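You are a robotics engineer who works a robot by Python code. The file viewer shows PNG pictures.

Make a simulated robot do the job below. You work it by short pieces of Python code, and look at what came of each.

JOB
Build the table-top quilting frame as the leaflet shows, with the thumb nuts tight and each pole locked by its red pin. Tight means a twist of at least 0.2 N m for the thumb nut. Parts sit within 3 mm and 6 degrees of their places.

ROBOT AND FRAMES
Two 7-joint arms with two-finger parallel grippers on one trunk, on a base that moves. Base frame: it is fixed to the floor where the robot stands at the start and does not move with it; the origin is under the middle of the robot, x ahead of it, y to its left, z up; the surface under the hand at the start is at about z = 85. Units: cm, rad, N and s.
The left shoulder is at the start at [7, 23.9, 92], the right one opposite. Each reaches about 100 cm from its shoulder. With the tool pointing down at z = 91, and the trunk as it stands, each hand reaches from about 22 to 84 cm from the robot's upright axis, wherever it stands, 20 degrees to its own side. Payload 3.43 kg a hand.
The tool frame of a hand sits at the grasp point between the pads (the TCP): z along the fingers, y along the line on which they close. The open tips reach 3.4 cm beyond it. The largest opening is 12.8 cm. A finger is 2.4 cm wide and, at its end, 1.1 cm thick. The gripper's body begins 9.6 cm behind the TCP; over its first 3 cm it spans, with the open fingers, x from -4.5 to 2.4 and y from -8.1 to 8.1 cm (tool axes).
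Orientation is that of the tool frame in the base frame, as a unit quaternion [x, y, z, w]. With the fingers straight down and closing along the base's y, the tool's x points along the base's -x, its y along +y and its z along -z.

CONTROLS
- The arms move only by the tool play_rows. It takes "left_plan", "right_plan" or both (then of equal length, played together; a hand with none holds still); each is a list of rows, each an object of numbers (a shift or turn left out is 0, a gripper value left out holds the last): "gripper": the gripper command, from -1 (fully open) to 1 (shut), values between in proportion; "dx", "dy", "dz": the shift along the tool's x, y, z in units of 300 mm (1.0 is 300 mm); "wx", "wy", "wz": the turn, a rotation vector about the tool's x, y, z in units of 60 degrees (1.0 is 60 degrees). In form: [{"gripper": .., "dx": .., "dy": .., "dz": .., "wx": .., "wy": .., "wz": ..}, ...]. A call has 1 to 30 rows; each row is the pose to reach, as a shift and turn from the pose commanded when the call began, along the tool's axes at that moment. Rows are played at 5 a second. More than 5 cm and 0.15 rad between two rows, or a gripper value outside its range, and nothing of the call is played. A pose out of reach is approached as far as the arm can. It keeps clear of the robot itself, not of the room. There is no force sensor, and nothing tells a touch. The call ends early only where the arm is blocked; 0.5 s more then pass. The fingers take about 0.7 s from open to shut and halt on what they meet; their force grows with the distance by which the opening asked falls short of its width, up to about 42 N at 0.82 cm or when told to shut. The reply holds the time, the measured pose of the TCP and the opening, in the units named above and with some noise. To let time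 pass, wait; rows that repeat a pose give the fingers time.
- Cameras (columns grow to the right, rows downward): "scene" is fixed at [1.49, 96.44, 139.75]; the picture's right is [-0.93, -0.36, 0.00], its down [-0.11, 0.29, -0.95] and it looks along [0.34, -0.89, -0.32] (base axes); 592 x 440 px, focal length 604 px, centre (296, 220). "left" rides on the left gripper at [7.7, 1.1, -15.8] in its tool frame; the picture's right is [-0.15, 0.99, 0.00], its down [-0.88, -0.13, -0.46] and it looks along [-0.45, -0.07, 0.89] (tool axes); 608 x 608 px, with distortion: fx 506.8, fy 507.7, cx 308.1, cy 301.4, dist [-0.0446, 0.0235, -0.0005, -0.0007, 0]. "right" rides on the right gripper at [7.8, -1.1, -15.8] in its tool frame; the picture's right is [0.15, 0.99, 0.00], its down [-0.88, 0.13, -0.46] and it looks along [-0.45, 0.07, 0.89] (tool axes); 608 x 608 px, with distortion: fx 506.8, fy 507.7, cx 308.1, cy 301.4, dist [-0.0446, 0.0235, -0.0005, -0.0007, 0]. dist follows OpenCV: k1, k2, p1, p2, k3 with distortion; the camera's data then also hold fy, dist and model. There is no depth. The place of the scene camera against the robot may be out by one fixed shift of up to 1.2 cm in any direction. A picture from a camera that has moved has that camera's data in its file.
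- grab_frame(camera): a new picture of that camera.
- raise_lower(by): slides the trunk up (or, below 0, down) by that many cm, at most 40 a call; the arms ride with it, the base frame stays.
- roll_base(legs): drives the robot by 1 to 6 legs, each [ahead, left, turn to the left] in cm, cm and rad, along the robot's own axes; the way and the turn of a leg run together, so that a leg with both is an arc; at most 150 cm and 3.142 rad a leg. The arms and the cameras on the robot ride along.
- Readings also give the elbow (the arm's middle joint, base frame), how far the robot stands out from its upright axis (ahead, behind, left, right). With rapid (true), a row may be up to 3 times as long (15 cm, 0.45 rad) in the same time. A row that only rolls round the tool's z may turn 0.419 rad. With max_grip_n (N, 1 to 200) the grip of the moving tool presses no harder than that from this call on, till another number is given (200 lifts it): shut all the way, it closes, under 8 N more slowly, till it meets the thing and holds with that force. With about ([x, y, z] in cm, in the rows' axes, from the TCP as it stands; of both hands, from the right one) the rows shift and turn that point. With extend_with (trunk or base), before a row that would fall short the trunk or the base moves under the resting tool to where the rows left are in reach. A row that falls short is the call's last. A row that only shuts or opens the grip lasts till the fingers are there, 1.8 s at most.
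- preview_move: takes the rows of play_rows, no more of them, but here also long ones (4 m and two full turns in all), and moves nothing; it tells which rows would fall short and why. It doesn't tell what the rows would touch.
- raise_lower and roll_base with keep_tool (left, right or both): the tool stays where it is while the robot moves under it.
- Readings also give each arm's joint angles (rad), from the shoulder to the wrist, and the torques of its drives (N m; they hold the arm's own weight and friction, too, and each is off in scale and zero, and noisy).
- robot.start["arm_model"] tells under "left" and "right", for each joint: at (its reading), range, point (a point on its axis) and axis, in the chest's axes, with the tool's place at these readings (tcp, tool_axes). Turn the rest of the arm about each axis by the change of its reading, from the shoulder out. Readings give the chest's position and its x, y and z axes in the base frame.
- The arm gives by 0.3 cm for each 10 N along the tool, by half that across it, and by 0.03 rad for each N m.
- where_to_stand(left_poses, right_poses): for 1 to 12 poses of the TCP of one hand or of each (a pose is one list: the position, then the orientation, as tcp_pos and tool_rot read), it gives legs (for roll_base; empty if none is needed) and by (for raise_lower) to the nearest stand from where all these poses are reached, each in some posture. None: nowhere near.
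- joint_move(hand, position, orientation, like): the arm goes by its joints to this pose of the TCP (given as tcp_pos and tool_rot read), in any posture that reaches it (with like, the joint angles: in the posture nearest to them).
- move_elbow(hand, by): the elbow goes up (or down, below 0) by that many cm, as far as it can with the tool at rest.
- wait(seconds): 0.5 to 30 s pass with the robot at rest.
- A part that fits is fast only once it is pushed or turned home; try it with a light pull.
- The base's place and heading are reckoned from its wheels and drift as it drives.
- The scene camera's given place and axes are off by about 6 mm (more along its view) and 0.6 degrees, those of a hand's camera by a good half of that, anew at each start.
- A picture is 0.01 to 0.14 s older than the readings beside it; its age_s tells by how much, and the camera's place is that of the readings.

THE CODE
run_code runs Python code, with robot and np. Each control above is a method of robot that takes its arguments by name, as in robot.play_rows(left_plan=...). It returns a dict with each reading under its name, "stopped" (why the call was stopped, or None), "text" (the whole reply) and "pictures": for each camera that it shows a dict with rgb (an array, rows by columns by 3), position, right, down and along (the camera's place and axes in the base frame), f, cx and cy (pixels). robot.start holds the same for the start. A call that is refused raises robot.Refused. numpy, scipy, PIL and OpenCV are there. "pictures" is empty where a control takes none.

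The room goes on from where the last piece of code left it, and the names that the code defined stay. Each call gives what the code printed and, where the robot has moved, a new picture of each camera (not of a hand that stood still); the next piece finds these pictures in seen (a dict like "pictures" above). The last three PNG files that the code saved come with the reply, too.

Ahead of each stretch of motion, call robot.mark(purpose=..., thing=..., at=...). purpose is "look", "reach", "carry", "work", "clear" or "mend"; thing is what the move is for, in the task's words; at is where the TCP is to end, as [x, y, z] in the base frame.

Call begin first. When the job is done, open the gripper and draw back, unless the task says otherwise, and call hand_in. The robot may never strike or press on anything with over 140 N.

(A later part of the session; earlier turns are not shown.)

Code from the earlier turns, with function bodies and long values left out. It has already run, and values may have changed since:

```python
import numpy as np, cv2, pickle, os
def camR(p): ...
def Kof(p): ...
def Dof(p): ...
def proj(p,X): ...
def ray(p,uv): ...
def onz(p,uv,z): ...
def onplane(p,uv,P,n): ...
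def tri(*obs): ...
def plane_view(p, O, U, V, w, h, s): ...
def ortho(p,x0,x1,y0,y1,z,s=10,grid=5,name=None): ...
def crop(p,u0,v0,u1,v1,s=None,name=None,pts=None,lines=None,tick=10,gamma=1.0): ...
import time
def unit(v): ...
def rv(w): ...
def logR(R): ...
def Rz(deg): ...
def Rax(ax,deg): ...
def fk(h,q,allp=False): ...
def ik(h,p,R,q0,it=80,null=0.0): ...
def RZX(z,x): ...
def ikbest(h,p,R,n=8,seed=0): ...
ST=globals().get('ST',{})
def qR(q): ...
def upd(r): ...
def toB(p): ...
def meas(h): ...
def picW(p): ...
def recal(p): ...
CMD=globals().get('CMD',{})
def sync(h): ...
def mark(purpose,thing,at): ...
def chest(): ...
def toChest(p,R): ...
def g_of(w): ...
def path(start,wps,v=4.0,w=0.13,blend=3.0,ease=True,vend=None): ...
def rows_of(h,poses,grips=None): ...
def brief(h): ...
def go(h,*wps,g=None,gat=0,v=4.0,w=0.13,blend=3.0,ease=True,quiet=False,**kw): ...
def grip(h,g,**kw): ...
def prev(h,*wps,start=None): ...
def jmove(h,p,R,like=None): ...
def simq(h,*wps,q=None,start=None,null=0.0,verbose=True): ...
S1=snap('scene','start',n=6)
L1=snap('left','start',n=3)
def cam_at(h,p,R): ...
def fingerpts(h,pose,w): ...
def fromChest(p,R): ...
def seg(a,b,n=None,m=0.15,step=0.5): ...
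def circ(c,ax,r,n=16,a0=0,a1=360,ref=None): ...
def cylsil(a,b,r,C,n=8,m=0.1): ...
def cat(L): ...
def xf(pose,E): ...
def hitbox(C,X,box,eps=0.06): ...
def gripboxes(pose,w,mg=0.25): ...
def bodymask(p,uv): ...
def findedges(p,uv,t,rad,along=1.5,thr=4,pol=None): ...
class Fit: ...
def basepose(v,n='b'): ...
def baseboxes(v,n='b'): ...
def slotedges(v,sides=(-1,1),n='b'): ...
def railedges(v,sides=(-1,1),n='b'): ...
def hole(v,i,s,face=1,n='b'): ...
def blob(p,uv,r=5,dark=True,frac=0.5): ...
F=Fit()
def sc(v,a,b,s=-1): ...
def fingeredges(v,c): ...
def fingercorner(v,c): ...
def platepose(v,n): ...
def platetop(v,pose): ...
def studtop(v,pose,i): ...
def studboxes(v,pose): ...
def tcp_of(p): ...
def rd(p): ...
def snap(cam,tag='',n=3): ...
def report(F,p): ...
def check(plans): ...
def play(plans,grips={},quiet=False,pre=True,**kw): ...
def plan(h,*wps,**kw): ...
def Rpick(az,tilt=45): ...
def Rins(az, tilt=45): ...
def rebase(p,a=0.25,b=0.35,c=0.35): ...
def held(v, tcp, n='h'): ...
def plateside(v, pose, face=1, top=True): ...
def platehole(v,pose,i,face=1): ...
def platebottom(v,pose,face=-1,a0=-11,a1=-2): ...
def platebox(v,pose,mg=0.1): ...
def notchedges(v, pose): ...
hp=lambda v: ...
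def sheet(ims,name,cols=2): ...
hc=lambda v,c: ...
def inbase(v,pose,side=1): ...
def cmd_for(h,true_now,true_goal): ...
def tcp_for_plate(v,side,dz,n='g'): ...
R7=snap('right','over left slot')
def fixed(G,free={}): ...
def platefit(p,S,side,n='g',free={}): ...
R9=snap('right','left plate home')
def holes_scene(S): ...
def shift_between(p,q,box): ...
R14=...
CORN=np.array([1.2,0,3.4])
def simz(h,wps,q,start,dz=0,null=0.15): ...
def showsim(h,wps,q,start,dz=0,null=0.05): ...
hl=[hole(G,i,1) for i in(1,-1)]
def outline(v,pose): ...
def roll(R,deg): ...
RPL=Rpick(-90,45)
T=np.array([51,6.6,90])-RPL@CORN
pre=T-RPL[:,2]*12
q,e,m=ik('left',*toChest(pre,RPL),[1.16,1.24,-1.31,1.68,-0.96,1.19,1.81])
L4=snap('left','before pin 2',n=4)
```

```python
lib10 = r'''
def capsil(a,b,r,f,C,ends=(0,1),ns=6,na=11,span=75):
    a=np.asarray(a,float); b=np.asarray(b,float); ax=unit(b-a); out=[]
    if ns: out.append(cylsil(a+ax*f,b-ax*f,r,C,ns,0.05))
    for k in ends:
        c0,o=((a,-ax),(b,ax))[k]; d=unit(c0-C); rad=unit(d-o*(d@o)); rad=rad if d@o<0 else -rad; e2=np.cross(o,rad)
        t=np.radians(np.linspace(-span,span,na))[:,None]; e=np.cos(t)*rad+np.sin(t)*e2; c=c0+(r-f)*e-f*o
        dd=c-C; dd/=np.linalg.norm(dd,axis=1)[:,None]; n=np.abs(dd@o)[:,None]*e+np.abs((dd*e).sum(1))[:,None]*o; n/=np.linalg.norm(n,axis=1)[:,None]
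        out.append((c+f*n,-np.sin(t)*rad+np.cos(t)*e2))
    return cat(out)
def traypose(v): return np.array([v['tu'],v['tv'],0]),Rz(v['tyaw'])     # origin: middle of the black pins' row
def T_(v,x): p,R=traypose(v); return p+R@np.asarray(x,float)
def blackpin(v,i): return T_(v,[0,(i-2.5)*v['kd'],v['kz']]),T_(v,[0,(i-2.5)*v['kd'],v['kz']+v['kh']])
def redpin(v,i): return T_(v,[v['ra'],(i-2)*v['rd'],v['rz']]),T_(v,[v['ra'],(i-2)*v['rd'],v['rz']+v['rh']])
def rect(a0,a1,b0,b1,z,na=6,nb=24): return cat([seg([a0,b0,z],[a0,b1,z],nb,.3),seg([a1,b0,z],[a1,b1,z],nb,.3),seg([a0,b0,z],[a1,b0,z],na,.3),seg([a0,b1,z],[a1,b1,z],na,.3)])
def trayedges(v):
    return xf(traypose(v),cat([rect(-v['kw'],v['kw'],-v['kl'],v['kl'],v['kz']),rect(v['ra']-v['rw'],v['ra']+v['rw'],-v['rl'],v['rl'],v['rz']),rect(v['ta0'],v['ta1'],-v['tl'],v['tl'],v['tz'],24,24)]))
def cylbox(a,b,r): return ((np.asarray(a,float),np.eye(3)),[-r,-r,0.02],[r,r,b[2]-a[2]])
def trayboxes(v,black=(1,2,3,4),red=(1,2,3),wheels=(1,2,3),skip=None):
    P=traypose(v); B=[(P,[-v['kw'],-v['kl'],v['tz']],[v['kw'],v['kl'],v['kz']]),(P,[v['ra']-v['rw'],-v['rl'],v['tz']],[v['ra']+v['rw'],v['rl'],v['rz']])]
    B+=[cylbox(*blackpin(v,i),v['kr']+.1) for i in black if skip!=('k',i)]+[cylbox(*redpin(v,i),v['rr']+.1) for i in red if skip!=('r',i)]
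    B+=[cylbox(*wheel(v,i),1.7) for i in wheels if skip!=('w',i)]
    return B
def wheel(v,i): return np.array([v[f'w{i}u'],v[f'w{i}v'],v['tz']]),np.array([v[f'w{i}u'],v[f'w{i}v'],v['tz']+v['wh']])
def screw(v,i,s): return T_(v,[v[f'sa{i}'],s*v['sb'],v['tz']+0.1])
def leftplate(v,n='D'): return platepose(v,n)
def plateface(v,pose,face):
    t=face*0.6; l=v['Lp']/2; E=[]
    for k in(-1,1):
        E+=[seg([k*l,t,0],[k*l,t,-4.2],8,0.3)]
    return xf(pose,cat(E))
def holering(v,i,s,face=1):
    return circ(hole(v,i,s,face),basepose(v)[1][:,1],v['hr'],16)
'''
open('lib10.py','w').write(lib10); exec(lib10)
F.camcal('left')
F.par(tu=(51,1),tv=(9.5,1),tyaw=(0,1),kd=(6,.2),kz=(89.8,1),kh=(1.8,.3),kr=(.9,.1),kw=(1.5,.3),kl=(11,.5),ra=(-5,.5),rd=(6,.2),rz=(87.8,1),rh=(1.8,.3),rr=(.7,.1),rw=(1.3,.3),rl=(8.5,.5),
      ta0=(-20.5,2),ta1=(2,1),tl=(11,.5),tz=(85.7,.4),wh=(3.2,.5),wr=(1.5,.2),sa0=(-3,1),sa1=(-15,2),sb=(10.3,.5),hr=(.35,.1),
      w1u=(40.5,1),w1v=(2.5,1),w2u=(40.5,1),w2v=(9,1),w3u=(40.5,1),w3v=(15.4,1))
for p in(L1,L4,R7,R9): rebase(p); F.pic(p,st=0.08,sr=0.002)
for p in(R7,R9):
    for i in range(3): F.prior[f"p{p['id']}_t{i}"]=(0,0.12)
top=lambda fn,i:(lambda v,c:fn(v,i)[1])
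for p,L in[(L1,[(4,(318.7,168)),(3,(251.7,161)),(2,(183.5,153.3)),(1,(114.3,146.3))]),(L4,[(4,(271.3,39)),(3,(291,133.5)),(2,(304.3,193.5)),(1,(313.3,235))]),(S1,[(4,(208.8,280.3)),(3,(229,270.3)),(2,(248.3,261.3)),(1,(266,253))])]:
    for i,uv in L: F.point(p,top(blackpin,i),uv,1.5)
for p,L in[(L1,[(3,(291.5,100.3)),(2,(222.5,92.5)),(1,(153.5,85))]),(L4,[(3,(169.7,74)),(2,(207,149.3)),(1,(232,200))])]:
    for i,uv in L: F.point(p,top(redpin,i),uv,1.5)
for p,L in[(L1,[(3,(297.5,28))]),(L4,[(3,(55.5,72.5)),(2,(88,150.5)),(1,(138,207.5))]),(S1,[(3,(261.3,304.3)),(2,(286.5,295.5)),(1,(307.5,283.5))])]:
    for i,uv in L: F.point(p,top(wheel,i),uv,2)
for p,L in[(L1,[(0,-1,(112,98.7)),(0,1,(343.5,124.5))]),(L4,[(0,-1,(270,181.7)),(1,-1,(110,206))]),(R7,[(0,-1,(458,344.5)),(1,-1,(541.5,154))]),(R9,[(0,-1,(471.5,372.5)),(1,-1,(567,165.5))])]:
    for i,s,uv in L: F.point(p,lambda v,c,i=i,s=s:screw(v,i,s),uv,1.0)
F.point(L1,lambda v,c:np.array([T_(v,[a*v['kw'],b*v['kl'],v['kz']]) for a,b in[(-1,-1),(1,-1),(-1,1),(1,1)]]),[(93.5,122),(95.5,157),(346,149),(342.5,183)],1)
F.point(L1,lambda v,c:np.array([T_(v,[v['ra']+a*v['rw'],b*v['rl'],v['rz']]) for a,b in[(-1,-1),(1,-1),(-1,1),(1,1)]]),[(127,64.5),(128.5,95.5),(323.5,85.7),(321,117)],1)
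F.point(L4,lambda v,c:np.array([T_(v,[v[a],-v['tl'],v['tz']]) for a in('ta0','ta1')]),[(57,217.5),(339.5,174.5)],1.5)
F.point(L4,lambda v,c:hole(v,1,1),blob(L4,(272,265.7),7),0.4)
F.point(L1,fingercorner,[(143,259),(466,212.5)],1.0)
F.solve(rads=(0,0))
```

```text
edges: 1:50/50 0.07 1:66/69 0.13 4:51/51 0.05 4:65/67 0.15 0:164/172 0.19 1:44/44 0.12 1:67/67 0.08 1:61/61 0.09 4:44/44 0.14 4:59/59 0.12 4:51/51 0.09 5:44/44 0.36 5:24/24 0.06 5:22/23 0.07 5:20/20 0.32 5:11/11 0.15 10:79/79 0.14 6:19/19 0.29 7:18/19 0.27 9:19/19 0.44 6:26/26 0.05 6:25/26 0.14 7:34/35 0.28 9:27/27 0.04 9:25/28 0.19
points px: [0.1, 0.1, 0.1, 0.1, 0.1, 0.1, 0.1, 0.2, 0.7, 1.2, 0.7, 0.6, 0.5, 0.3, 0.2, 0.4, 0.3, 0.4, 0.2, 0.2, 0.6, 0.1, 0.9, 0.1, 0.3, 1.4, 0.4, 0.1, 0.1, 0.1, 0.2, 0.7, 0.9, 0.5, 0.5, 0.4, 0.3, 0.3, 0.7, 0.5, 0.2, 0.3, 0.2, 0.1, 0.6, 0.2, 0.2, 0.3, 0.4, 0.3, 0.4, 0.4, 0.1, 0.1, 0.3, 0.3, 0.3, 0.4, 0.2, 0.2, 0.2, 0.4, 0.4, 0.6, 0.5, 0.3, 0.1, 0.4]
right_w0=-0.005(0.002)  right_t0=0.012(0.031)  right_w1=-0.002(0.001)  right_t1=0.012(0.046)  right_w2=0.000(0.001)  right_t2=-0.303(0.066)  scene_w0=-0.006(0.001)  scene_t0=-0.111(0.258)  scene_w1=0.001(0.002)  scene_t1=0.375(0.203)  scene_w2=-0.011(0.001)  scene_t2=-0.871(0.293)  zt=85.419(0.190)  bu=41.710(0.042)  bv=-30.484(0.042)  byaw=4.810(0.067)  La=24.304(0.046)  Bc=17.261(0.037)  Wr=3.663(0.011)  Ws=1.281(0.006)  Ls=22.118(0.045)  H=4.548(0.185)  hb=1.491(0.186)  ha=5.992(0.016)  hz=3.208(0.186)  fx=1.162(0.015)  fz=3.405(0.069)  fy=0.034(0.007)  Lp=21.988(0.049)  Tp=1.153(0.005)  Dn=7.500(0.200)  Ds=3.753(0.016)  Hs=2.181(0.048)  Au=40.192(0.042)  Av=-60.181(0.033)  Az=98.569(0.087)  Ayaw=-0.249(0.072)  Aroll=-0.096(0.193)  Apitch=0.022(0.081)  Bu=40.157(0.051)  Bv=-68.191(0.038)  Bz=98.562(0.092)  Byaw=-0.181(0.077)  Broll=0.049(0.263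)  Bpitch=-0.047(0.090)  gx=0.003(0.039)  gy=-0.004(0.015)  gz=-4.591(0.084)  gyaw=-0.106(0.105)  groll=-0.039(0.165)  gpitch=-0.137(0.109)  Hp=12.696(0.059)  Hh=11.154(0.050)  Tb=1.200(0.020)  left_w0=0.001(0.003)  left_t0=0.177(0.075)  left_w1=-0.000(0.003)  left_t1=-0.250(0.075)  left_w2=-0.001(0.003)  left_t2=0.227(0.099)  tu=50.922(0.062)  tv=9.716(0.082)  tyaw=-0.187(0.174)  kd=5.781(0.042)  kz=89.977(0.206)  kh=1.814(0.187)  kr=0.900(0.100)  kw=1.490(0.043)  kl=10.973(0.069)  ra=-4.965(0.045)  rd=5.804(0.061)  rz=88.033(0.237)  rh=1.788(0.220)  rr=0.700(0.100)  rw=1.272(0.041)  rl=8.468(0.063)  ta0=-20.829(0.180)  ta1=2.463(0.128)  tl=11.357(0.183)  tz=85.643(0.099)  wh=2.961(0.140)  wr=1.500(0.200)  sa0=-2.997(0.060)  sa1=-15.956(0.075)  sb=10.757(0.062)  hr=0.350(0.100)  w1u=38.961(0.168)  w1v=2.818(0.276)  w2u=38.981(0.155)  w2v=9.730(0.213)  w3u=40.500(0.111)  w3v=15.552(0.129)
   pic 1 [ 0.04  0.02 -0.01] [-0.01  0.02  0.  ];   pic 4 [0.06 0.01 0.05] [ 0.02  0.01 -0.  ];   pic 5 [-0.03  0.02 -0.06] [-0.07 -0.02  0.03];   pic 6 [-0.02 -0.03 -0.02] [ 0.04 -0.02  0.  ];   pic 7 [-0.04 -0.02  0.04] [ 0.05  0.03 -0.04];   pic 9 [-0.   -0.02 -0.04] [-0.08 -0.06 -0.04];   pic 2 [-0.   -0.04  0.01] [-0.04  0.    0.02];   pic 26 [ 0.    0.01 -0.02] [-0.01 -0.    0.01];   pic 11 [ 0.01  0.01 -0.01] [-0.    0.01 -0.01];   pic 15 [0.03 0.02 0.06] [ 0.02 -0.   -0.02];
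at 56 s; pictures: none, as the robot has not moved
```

```python
t0=time.time()
def seated(v,s):
    P,R=basepose(v); n='C' if s<0 else 'D'
    return P+R@[v[n+'a'],s*v['Bc']+v[n+'b'],v['H']+v['Up']],R@Rax([1,0,0],v[n+'r'])
F.par(Up=(9.8,.2),Ca=(0,.05),Da=(0,.05),Cb=(0,.03),Db=(0,.03),Cr=(0,.4),Dr=(0,.4))
def frameboxes(v): return baseboxes(v)+[platebox(v,seated(v,s),0) for s in(-1,1)]
def addtray(F,p,black=(1,2,3,4),red=(1,2,3),wheels=(1,2,3),extra=None,mg=0.25,lines=True,skipk=()):
    ex=(lambda v,c:[]) if extra is None else extra
    if lines: F.edges(p,lambda v,c:trayedges(v),lambda v,c:trayboxes(v,black,red,wheels)+ex(v,c),sig=0.7,thr=3,mg=mg)
    for i in black:
        if i not in skipk: F.edges(p,lambda v,c,i=i:capsil(*blackpin(v,i),v['kr'],0.15,c['position']),lambda v,c,i=i:trayboxes(v,black,red,wheels,('k',i))+ex(v,c),sig=0.6,along=0.7,mg=mg)
    for i in red: F.edges(p,lambda v,c,i=i:capsil(*redpin(v,i),v['rr'],0.15,c['position']),lambda v,c,i=i:trayboxes(v,black,red,wheels,('r',i))+ex(v,c),sig=0.6,along=0.7,mg=mg)
for p in(L1,L4): addtray(F,p); F.edges(p,fingeredges,mg=None,sig=0.8)
for p in(R7,R9): addtray(F,p,black=(1,2),red=(1,))
addtray(F,S1,lines=True,black=(1,2,3,4))
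for i in(1,2,3): F.edges(L4,lambda v,c,i=i:capsil(*wheel(v,i),v['wr'],0.2,c['position'],ends=(1,),ns=0,span=85,na=15),sig=0.8,along=0.7)
F.edges(L4,lambda v,c:railedges(v,(1,)),lambda v,c:frameboxes(v)+trayboxes(v),sig=0.7,thr=3)
F.edges(L4,lambda v,c:holering(v,1,1),sig=0.6,along=0.5); F.edges(L4,lambda v,c:holering(v,-1,1),sig=0.6,along=0.5,mg=0.1)
F.edges(L4,lambda v,c:plateface(v,seated(v,1),1),sig=0.8)
for i,uv in[(1,(265.3,415)),(-1,(188,426))]: F.point(L4,lambda v,c,i=i:studtop(v,seated(v,1),i),uv,1.0)
F.pic(R14,st=0.08,sr=0.002)
F.edges(R14,lambda v,c:platetop(v,seated(v,-1)),lambda v,c:studboxes(v,seated(v,-1)),sig=0.6)
F.edges(R14,lambda v,c:railedges(v),lambda v,c:frameboxes(v),sig=0.7)
for i,uv in zip((-1,1),[(319.3,148.7),(296,299)]): F.point(R14,lambda v,c,i=i:studtop(v,seated(v,-1),i),uv,0.7)
F.solve(rads=(4,2.5,1.5)); print(time.time()-t0)
sheet([F.draw(L4,(0,0,380,440),3),F.draw(L1,(80,0,380,200),3)],'a.png')
```

```text
edges: 1:50/50 0.08 1:66/69 0.14 4:51/51 0.05 4:65/67 0.13 0:164/173 0.14 1:44/44 0.12 1:67/67 0.09 1:61/61 0.10 4:44/44 0.11 4:60/60 0.11 4:50/50 0.08 5:44/44 0.34 5:24/24 0.06 5:22/23 0.10 5:22/22 0.28 5:11/11 0.13 10:79/79 0.14 6:20/20 0.29 7:19/20 0.25 9:19/20 0.43 6:26/26 0.06 6:25/26 0.15 7:34/35 0.29 9:27/27 0.04 9:25/28 0.17 2:169/169 0.13 2:34/34 0.10 2:34/34 0.08 2:34/34 0.05 2:34/34 0.10 2:34/34 0.09 2:34/34 0.10 2:34/34 0.13 2:44/44 0.06 26:120/122 0.15 26:34/34 0.11 26:34/34 0.08 26:34/34 0.10 26:24/24 0.14 26:34/34 0.11 26:34/34 0.15 26:34/34 0.15 26:44/44 0.07 11:53/53 0.28 11:15/15 0.18 11:16/16 0.16 11:34/34 0.16 15:34/34 0.33 15:0/0 0.00 15:0/0 0.00 15:34/34 0.12 0:149/149 0.14 0:34/34 0.29 0:34/34 0.26 0:34/34 0.32 0:34/34 0.30 0:34/34 0.17 0:34/34 0.22 0:34/34 0.25 26:15/15 0.06 26:15/15 0.07 26:14/15 0.15 26:52/53 0.15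 26:16/16 0.05 26:8/8 0.06 26:7/8 0.40 24:57/59 0.19 24:56/58 0.23
points px: [0.2, 0.1, 0.2, 0.1, 0.1, 0.2, 0.1, 0.1, 0.7, 1.2, 0.7, 0.7, 0.5, 0.3, 0.2, 0.5, 0.3, 0.5, 0.1, 0.6, 0.1, 0.1, 0.9, 0.0, 0.3, 1.2, 0.3, 0.1, 0.2, 0.1, 0.4, 0.7, 1.0, 0.7, 2.1, 1.4, 1.3, 1.4, 0.8, 0.5, 0.5, 0.6, 0.1, 0.1, 0.3, 1.6, 1.1, 1.2, 0.4, 3.2, 1.6, 1.7, 0.2, 0.1, 0.3, 0.8, 0.3, 0.3, 0.3, 0.6, 0.2, 0.5, 0.5, 1.2, 0.8, 0.7, 0.1, 0.9, 1.1, 1.6, 0.4, 0.4]
right_w0=-0.005(0.001)  right_t0=0.006(0.027)  right_w1=-0.002(0.001)  right_t1=0.004(0.042)  right_w2=0.000(0.001)  right_t2=-0.322(0.062)  scene_w0=-0.007(0.001)  scene_t0=0.011(0.196)  scene_w1=0.000(0.001)  scene_t1=0.331(0.173)  scene_w2=-0.010(0.001)  scene_t2=-0.593(0.207)  zt=85.402(0.187)  bu=41.726(0.034)  bv=-30.465(0.031)  byaw=4.817(0.052)  La=24.338(0.036)  Bc=17.249(0.030)  Wr=3.667(0.010)  Ws=1.284(0.006)  Ls=22.152(0.037)  H=4.528(0.184)  hb=1.490(0.185)  ha=5.993(0.013)  hz=3.185(0.185)  fx=1.157(0.011)  fz=3.392(0.066)  fy=0.034(0.008)  Lp=22.029(0.043)  Tp=1.150(0.005)  Dn=7.498(0.200)  Ds=3.751(0.014)  Hs=2.210(0.044)  Au=40.201(0.039)  Av=-60.172(0.031)  Az=98.535(0.080)  Ayaw=-0.243(0.061)  Aroll=-0.010(0.211)  Apitch=0.017(0.080)  Bu=40.154(0.048)  Bv=-68.190(0.036)  Bz=98.542(0.086)  Byaw=-0.189(0.068)  Broll=0.013(0.263)  Bpitch=-0.042(0.090)  gx=0.013(0.036)  gy=-0.001(0.014)  gz=-4.590(0.080)  gyaw=-0.067(0.098)  groll=-0.042(0.171)  gpitch=-0.154(0.106)  Hp=12.760(0.062)  Hh=11.219(0.052)  Tb=1.200(0.020)  left_w0=0.002(0.002)  left_t0=0.165(0.037)  left_w1=-0.000(0.002)  left_t1=-0.201(0.045)  left_w2=-0.001(0.001)  left_t2=0.190(0.062)  tu=50.924(0.047)  tv=9.726(0.049)  tyaw=-0.180(0.060)  kd=5.787(0.010)  kz=90.042(0.070)  kh=1.825(0.012)  kr=0.884(0.003)  kw=1.493(0.005)  kl=11.020(0.025)  ra=-4.991(0.009)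  rd=5.791(0.010)  rz=88.046(0.071)  rh=1.822(0.011)  rr=0.689(0.003)  rw=1.295(0.005)  rl=8.471(0.017)  ta0=-20.928(0.038)  ta1=2.519(0.012)  tl=11.468(0.019)  tz=85.611(0.073)  wh=3.067(0.101)  wr=1.440(0.019)  sa0=-2.991(0.040)  sa1=-15.998(0.045)  sb=10.735(0.033)  hr=0.451(0.013)  w1u=38.931(0.086)  w1v=2.782(0.171)  w2u=38.941(0.087)  w2v=9.738(0.135)  w3u=40.487(0.080)  w3v=15.501(0.105)  Up=9.955(0.059)  Ca=0.027(0.036)  Da=0.071(0.030)  Cb=0.024(0.017)  Db=-0.001(0.030)  Cr=0.132(0.347)  Dr=-0.043(0.399)
   pic 1 [ 0.03  0.02 -0.01] [-0.    0.01 -0.01];   pic 4 [0.06 0.02 0.04] [ 0.03  0.02 -0.01];   pic 5 [-0.02  0.03 -0.08] [-0.09  0.    0.03];   pic 6 [-0.   -0.02 -0.05] [ 0.01 -0.01 -0.  ];   pic 7 [-0.04  0.    0.04] [ 0.05  0.03 -0.04];   pic 9 [-0.   -0.03 -0.01] [-0.07 -0.06 -0.05];   pic 2 [ 0.03 -0.01 -0.01] [-0.06  0.07  0.05];   pic 26 [ 0.01  0.01 -0.07] [-0.06 -0.01  0.01];   pic 11 [-0.02 -0.01  0.06] [-0.01  0.02 -0.05];   pic 15 [-0.05 -0.07  0.23] [ 0.06 -0.03  0.04];   pic 24 [ 0.   -0.01  0.03] [ 0.04 -0.02 -0.  ];
31.885862588882446
at 56 s; pictures: a.png
```

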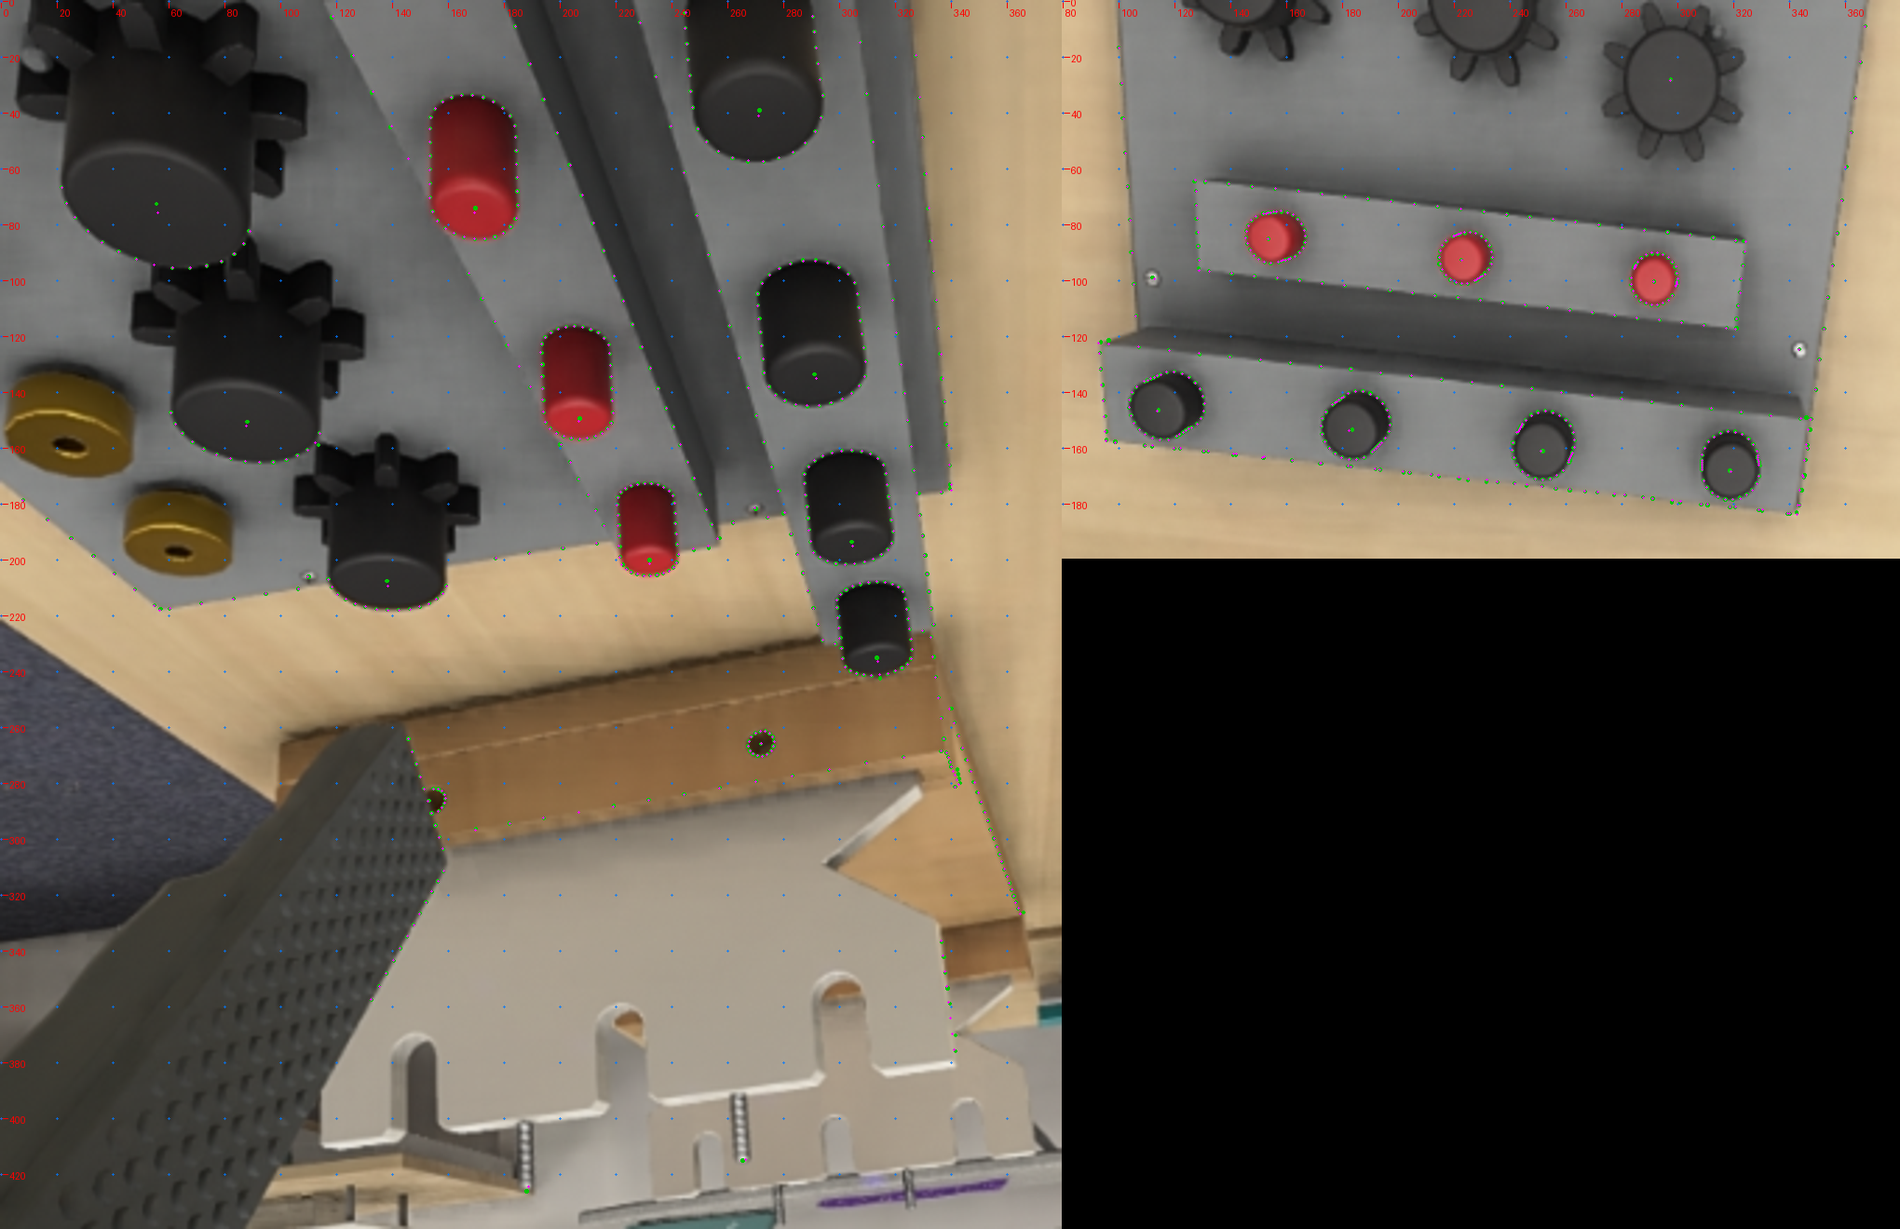

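```python
for c in('left','right','scene'): F.keepcal(c)
G=dict(F.v); report(F,L4)
CORN=np.array([1.17,0,3.39])
now=F.cam(L4['id'],F.v)['tcp']
def pinpick(v,i,R,up=0.32): return blackpin(v,i)[0]+[0,0,up]-R@CORN,R
goal=cmd_for('left',now,pinpick(G,2,RPL))
go('left',goal,v=2.2,g=g_of(3.6))
L5=snap('left','at pin 2')
def trayfit(p,black,red=(1,2,3),wheels=(1,2,3),free={},skipk=(),extra=None,show=True,rads=(5,3,1.5)):
    f=fixed(G,free); f.pic(p,st=0.12,sr=0.003); addtray(f,p,black,red,wheels,extra=extra,skipk=skipk)
    if p['cam']=='left': f.edges(p,lambda v,c:railedges(v,(1,)),lambda v,c:frameboxes(v)+trayboxes(v,black,red,wheels),sig=0.7,thr=3)
    f.solve(rads=rads); report(f,p); return f
f=trayfit(L5,(1,2,3,4))
T,R=f.cam(L5['id'],f.v)['tcp']; print('pin shoulder in tool',R.T@(blackpin(G,2)[0]-T),'axis',R.T@[0,0,-1])
f.draw(L5,(100,0,500,460),3).save('a.png')
```

```text
pic 26 read - fit: [-0.02  0.06  0.03] [ 0.07 -0.04  0.  ]
  pic 26 cam - fit: [ 0.04 -0.06  0.12] [ 0.03  0.06 -0.03]
  pic 26 cmd - fit: [-0.04 -0.06  0.08] [0.1  0.04 0.04]
left t=57.5 tcp [50.9   8.57 93.71] err [0.03 0.23 0.04] [-0.24  0.09 -0.16] width 3.6 q [ 1.07  1.14 -1.34  1.74 -1.06  1.01  1.88] stopped None
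edges: 27:90/93 0.34 27:25/25 0.10 27:34/34 0.18 27:34/34 0.29 27:13/13 0.20 27:24/24 0.18 27:34/34 0.28 27:34/34 0.24 27:39/40 0.21

   pic 27 [-0.01  0.05 -0.05] [-0.07 -0.06 -0.02];
  pic 27 read - fit: [-0.    0.06  0.05] [ 0.03  0.07 -0.05]
  pic 27 cam - fit: [ 0.08 -0.05  0.12] [0.05 0.08 0.09]
  pic 27 cmd - fit: [-0.03 -0.17  0.01] [ 0.27 -0.02  0.11]
pin shoulder in tool [1.38  0.019 3.739] axis [0.709 0.001 0.705]
at 58 s; pictures: scene, left, a.png
```

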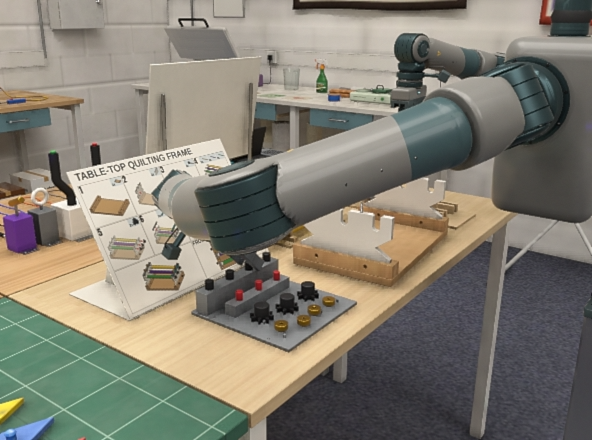

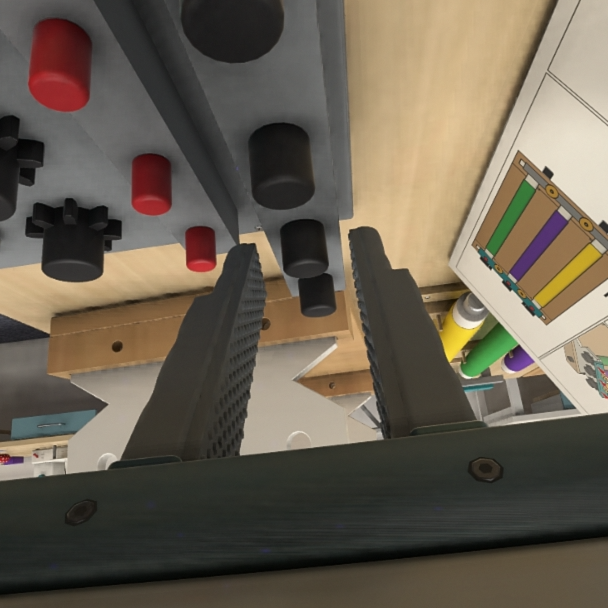

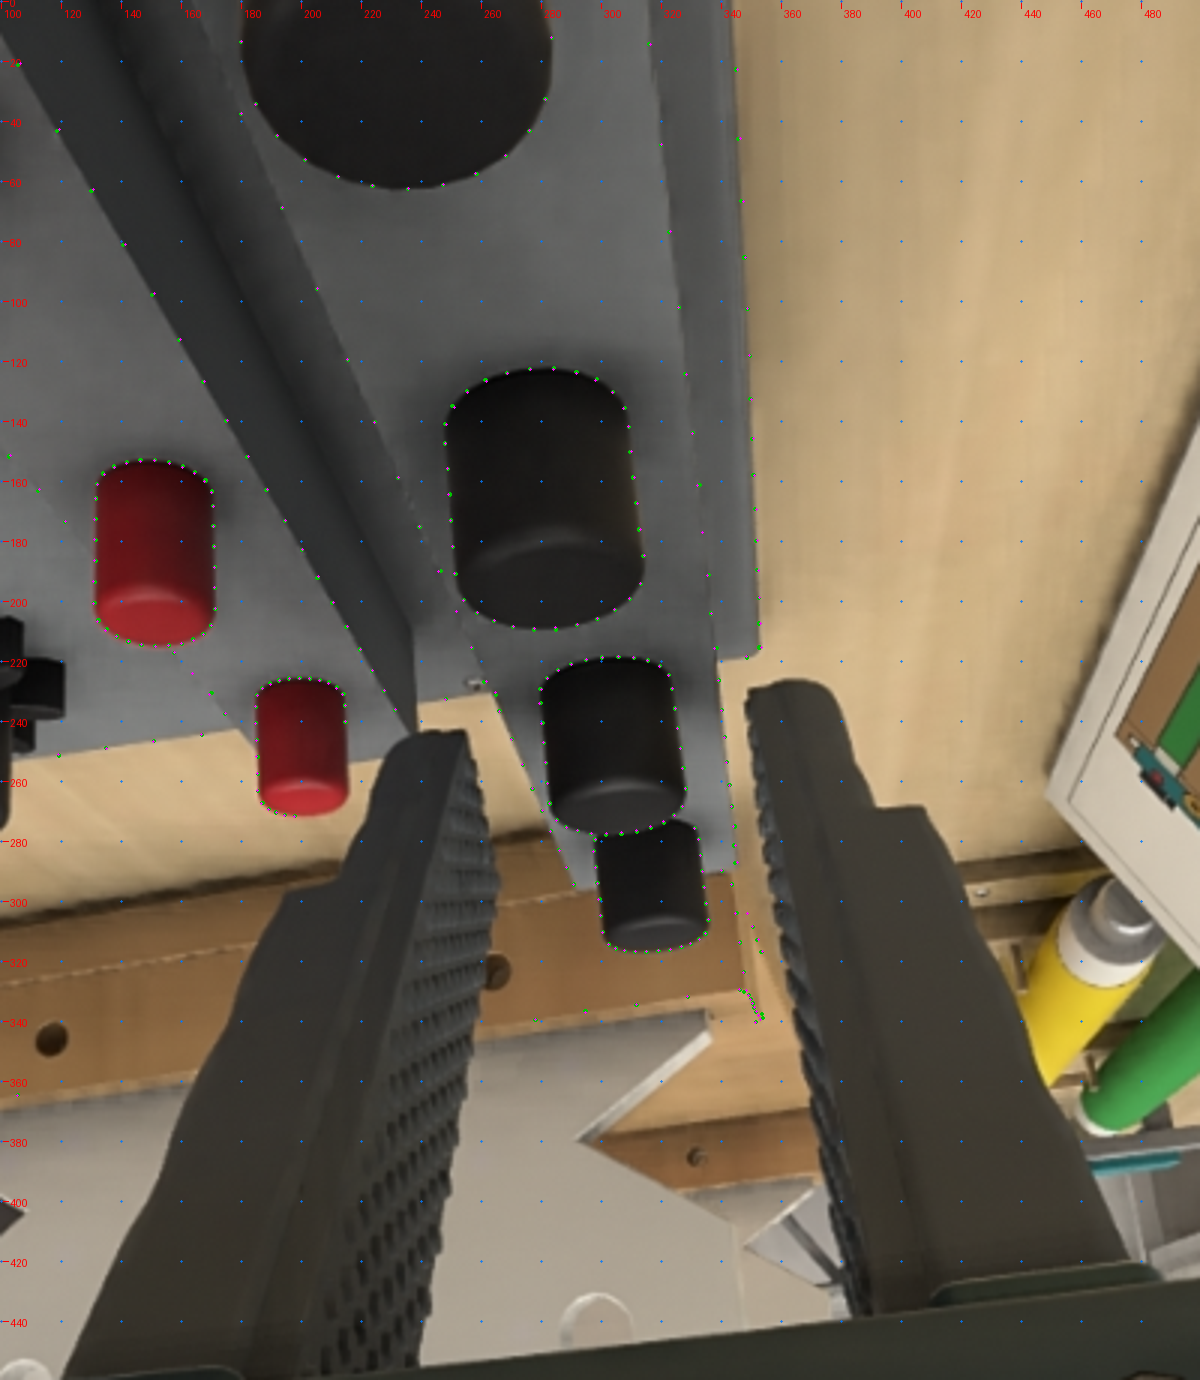

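```python
grip('left',1.0)
L6=snap('left','pin 2 gripped')
f=trayfit(L6,(1,2,3,4),skipk=(2,))
T,R=f.cam(L6['id'],f.v)['tcp']; PIN=(R.T@(blackpin(G,2)[0]-T),R.T@[0,0,-1.]); print(PIN)
def tcp_for_axis(part,point,direction,Rn):
    """TCP pose that puts the part's origin at point and its axis along direction; Rn: the rough turn"""
    o,a=part; a1=Rn@a; w=np.cross(a1,direction); n=np.linalg.norm(w)
    R=(rv(w/n*np.arctan2(n,a1@direction)) if n>1e-9 else np.eye(3))@Rn
    return np.asarray(point)-R@o,R
bB=basepose(G)[1][:,1]; RIL=Rins(G['byaw']-90,45)
Ti,Ri=tcp_for_axis(PIN,hole(G,1,1)+bB*6.0,-bB,RIL)
p0,R0_=CMD['left']
mark('carry','black pin',Ti-bB*6)
go('left',(p0+[0,0,4.2],R0_),v=1.5,ease=False,quiet=True)
go('left',(p0+[0,0,7],R0_),((p0+Ti)/2+[0,1,7],roll(R0_,90)),(Ti+[0,0.5,4],Ri),(Ti,Ri),v=3,w=0.145,blend=1.5)
L7=snap('left','pin before far left hole')
```

```text
left t=58.1 tcp [50.92  8.52 93.71] err [0.05 0.18 0.04] [-0.24  0.09 -0.16] width 1.59 q [ 1.07  1.14 -1.34  1.74 -1.06  1.01  1.88] stopped None
edges: 28:71/77 0.32 28:13/13 0.18 28:34/34 0.31 28:13/13 0.26 28:34/34 0.16 28:34/34 0.15 28:34/34 0.21 28:22/22 0.20

   pic 28 [ 0.    0.04 -0.05] [-0.09 -0.04 -0.01];
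  pic 28 read - fit: [-0.01  0.05  0.05] [ 0.05  0.03 -0.06]
  pic 28 cam - fit: [ 0.08 -0.06  0.12] [0.06 0.1  0.08]
  pic 28 cmd - fit: [-0.06 -0.13  0.01] [ 0.3  -0.06  0.1 ]
(array([ 1.41 , -0.005,  3.712]), array([0.709, 0.002, 0.705]))
left t=66.0 tcp [45.2  -1.2  90.35] err [-0.08  0.16  0.12] [-0.02 -0.   -0.13] width 1.59 q [ 0.78  1.07 -1.12  2.03 -1.48  0.87 -0.81] stopped None
at 66 s; pictures: scene, left
```

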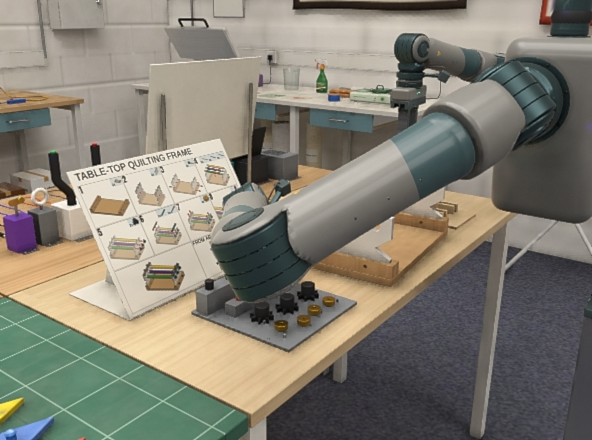

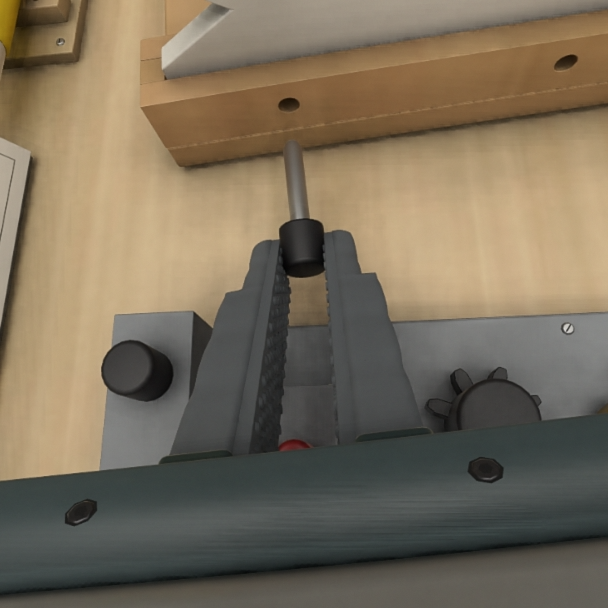

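```python
lib11 = r'''
def heldaxis(v,tcp):
    T,R=tcp; b=np.radians(v['qb']); g=np.radians(v['qg'])
    return T+R@[v['qx'],v['qy'],v['qz']], R@np.array([np.sin(b)*np.cos(g),np.sin(g),np.cos(b)*np.cos(g)])
def setheld(f,part,sp=0.04,sa=1.5):
    o,a=part; f.par(qx=(o[0],sp),qy=(0,0.04),qz=(o[2],sp),qb=(np.degrees(np.arctan2(a[0],a[2])),sa),qg=(0,0.7))
def getheld(v): return heldaxis(v,(np.zeros(3),np.eye(3)))
def pinhead(v,c):
    o,a=heldaxis(v,c['tcp']); return capsil(o,o-a*v['kh'],v['kr'],0.15,c['position'],ns=4,span=60)
def pinshank(v,c,upto=None):
    o,a=heldaxis(v,c['tcp']); return cylsil(o+a*0.5,o+a*(v['ql']-0.7 if upto is None else upto),v['qr'],c['position'],10)
def pinboxes(v,c):
    o,a=heldaxis(v,c['tcp']); R=RZX(a,c['tcp'][1][:,1]); return [((o,R),[-1,-1,-2],[1,1,.1]),((o,R),[-.5,-.5,0],[.5,.5,v['ql']+.1])]
def railface(v,s):
    l=v['La']/2; b=s*(v['Bc']+v['Wr']/2); H=v['H']
    return xf(basepose(v),cat([seg([-l,b,H],[l,b,H],40),seg([l,b,0],[l,b,H],10,.3),seg([-l,b,0],[-l,b,H],10,.3),seg([l,b,H],[l,b-s*v['Wr'],H],8,.2),seg([-l,b,H],[-l,b-s*v['Wr'],H],8,.2)]))
def pinfit(p,part,i,s,tray=None,free={},sp=0.04,sa=1.5,holes=(1,-1),upto=None,rads=(6,3,1.5),shank=True):
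    f=fixed(G,free); f.pic(p,st=0.12,sr=0.003); setheld(f,part,sp,sa)
    f.edges(p,pinhead,sig=0.8,along=0.7,mg=0.0)
    if shank: f.edges(p,lambda v,c:pinshank(v,c,upto),sig=0.6,mg=None)
    f.edges(p,lambda v,c:railface(v,s),pinboxes,sig=0.7,thr=3)
    for k in holes: f.edges(p,lambda v,c,k=k:holering(v,k,s),pinboxes,sig=0.5,along=0.5)
    if tray: addtray(f,p,*tray)
    f.solve(rads=rads); report(f,p)
    o,a=heldaxis(f.v,f.cam(p['id'],f.v)['tcp']); Rb=basepose(f.v)[1]; h=hole(f.v,i,s)
    print('shoulder',Rb.T@(o-h),'tip',Rb.T@(o+a*f.v['ql']-h),'axis',Rb.T@a); return f
'''
open('lib11.py','w').write(lib11); exec(lib11)
G.update(ql=3.8,qr=0.38)
f=pinfit(L7,PIN,1,1,tray=((1,),(),()),free=dict(qr=0.1))
c=f.cam(L7['id'],f.v); o,a=heldaxis(f.v,c['tcp'])
I=f.draw(L7,(120,20,400,300),4)
sheet([I,crop(L7,265,90,335,230,s=8,pts=proj(c,[o+a*t for t in(3,3.5,4,4.5)]))],'a.png')
```

```text
edges: 29:24/24 0.13 29:20/20 0.06 29:49/49 0.15 29:16/16 0.16 29:16/16 0.17 29:18/18 0.36 29:21/21 0.19
qr=0.392(0.006)  qx=1.408(0.017)  qy=-0.005(0.009)  qz=3.705(0.036)  qb=44.780(1.018)  qg=0.096(0.267)
   pic 29 [0.09 0.02 0.06] [-0.09  0.03 -0.03];
  pic 29 read - fit: [-0.15  0.08 -0.03] [ 0.08 -0.11 -0.  ]
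  pic 29 cam - fit: [-0.05 -0.08  0.03] [0.09 0.13 0.04]
  pic 29 cmd - fit: [-0.07 -0.08 -0.15] [ 0.1  -0.11  0.13]
shoulder [0.063 6.077 0.16 ] tip [0.055 2.277 0.139] axis [-0.002 -1.    -0.006]
at 66 s; pictures: a.png
```

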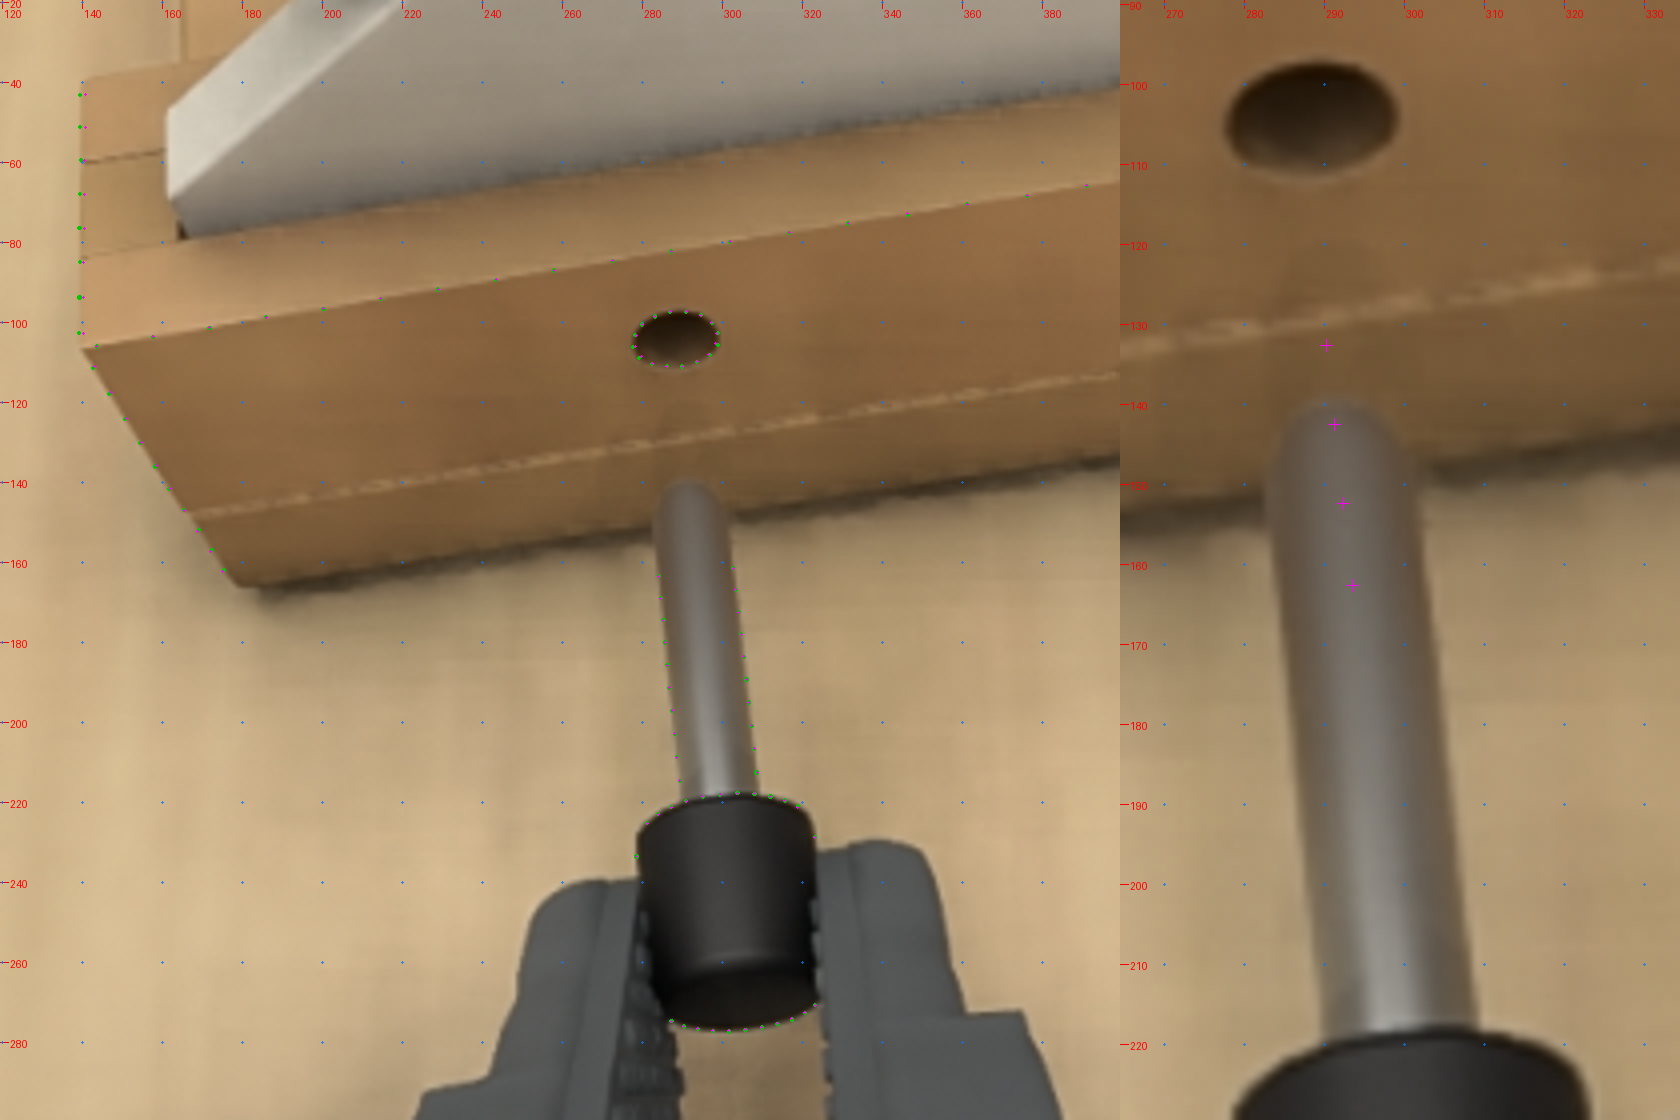

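```python
G.update(ql=4.1,qr=0.393)
PIN=getheld(f.v); now=f.cam(L7['id'],f.v)['tcp']
goal=cmd_for('left',now,tcp_for_axis(PIN,hole(G,1,1)+bB*4.2,-bB,RIL))
go('left',goal,v=0.9)
L8=snap('left','pin at far left hole')
f=pinfit(L8,PIN,1,1,tray=((1,),(),()),sa=1.0,sp=0.03)
sheet([f.draw(L8,(120,20,400,300),4),crop(L8,265,100,335,230,s=8)],'a.png')
```

```text
left t=67.3 tcp [45.37 -3.16 90.09] err [0.01 0.07 0.04] [-0.14  0.11  0.08] width 1.59 q [ 0.78  1.03 -1.13  2.04 -1.53  0.86 -0.74] stopped None
edges: 30:24/24 0.15 30:14/20 0.13 30:48/48 0.20 30:6/6 0.04 30:16/16 0.23 30:13/13 0.35 30:12/12 0.29
qx=1.409(0.013)  qy=-0.005(0.009)  qz=3.701(0.027)  qb=44.656(0.801)  qg=0.099(0.322)
   pic 30 [0.05 0.   0.05] [-0.03 -0.07  0.14];
  pic 30 read - fit: [-0.04  0.05 -0.08] [-0.02  0.05 -0.17]
  pic 30 cam - fit: [-0.06 -0.05  0.11] [ 0.06  0.14 -0.05]
  pic 30 cmd - fit: [-0.05 -0.02 -0.13] [ 0.12 -0.06 -0.25]
shoulder [ 0.003  4.146 -0.019] tip [ 0.03   0.046 -0.026] axis [ 0.007 -1.    -0.002]
at 67 s; pictures: scene, left, a.png
```

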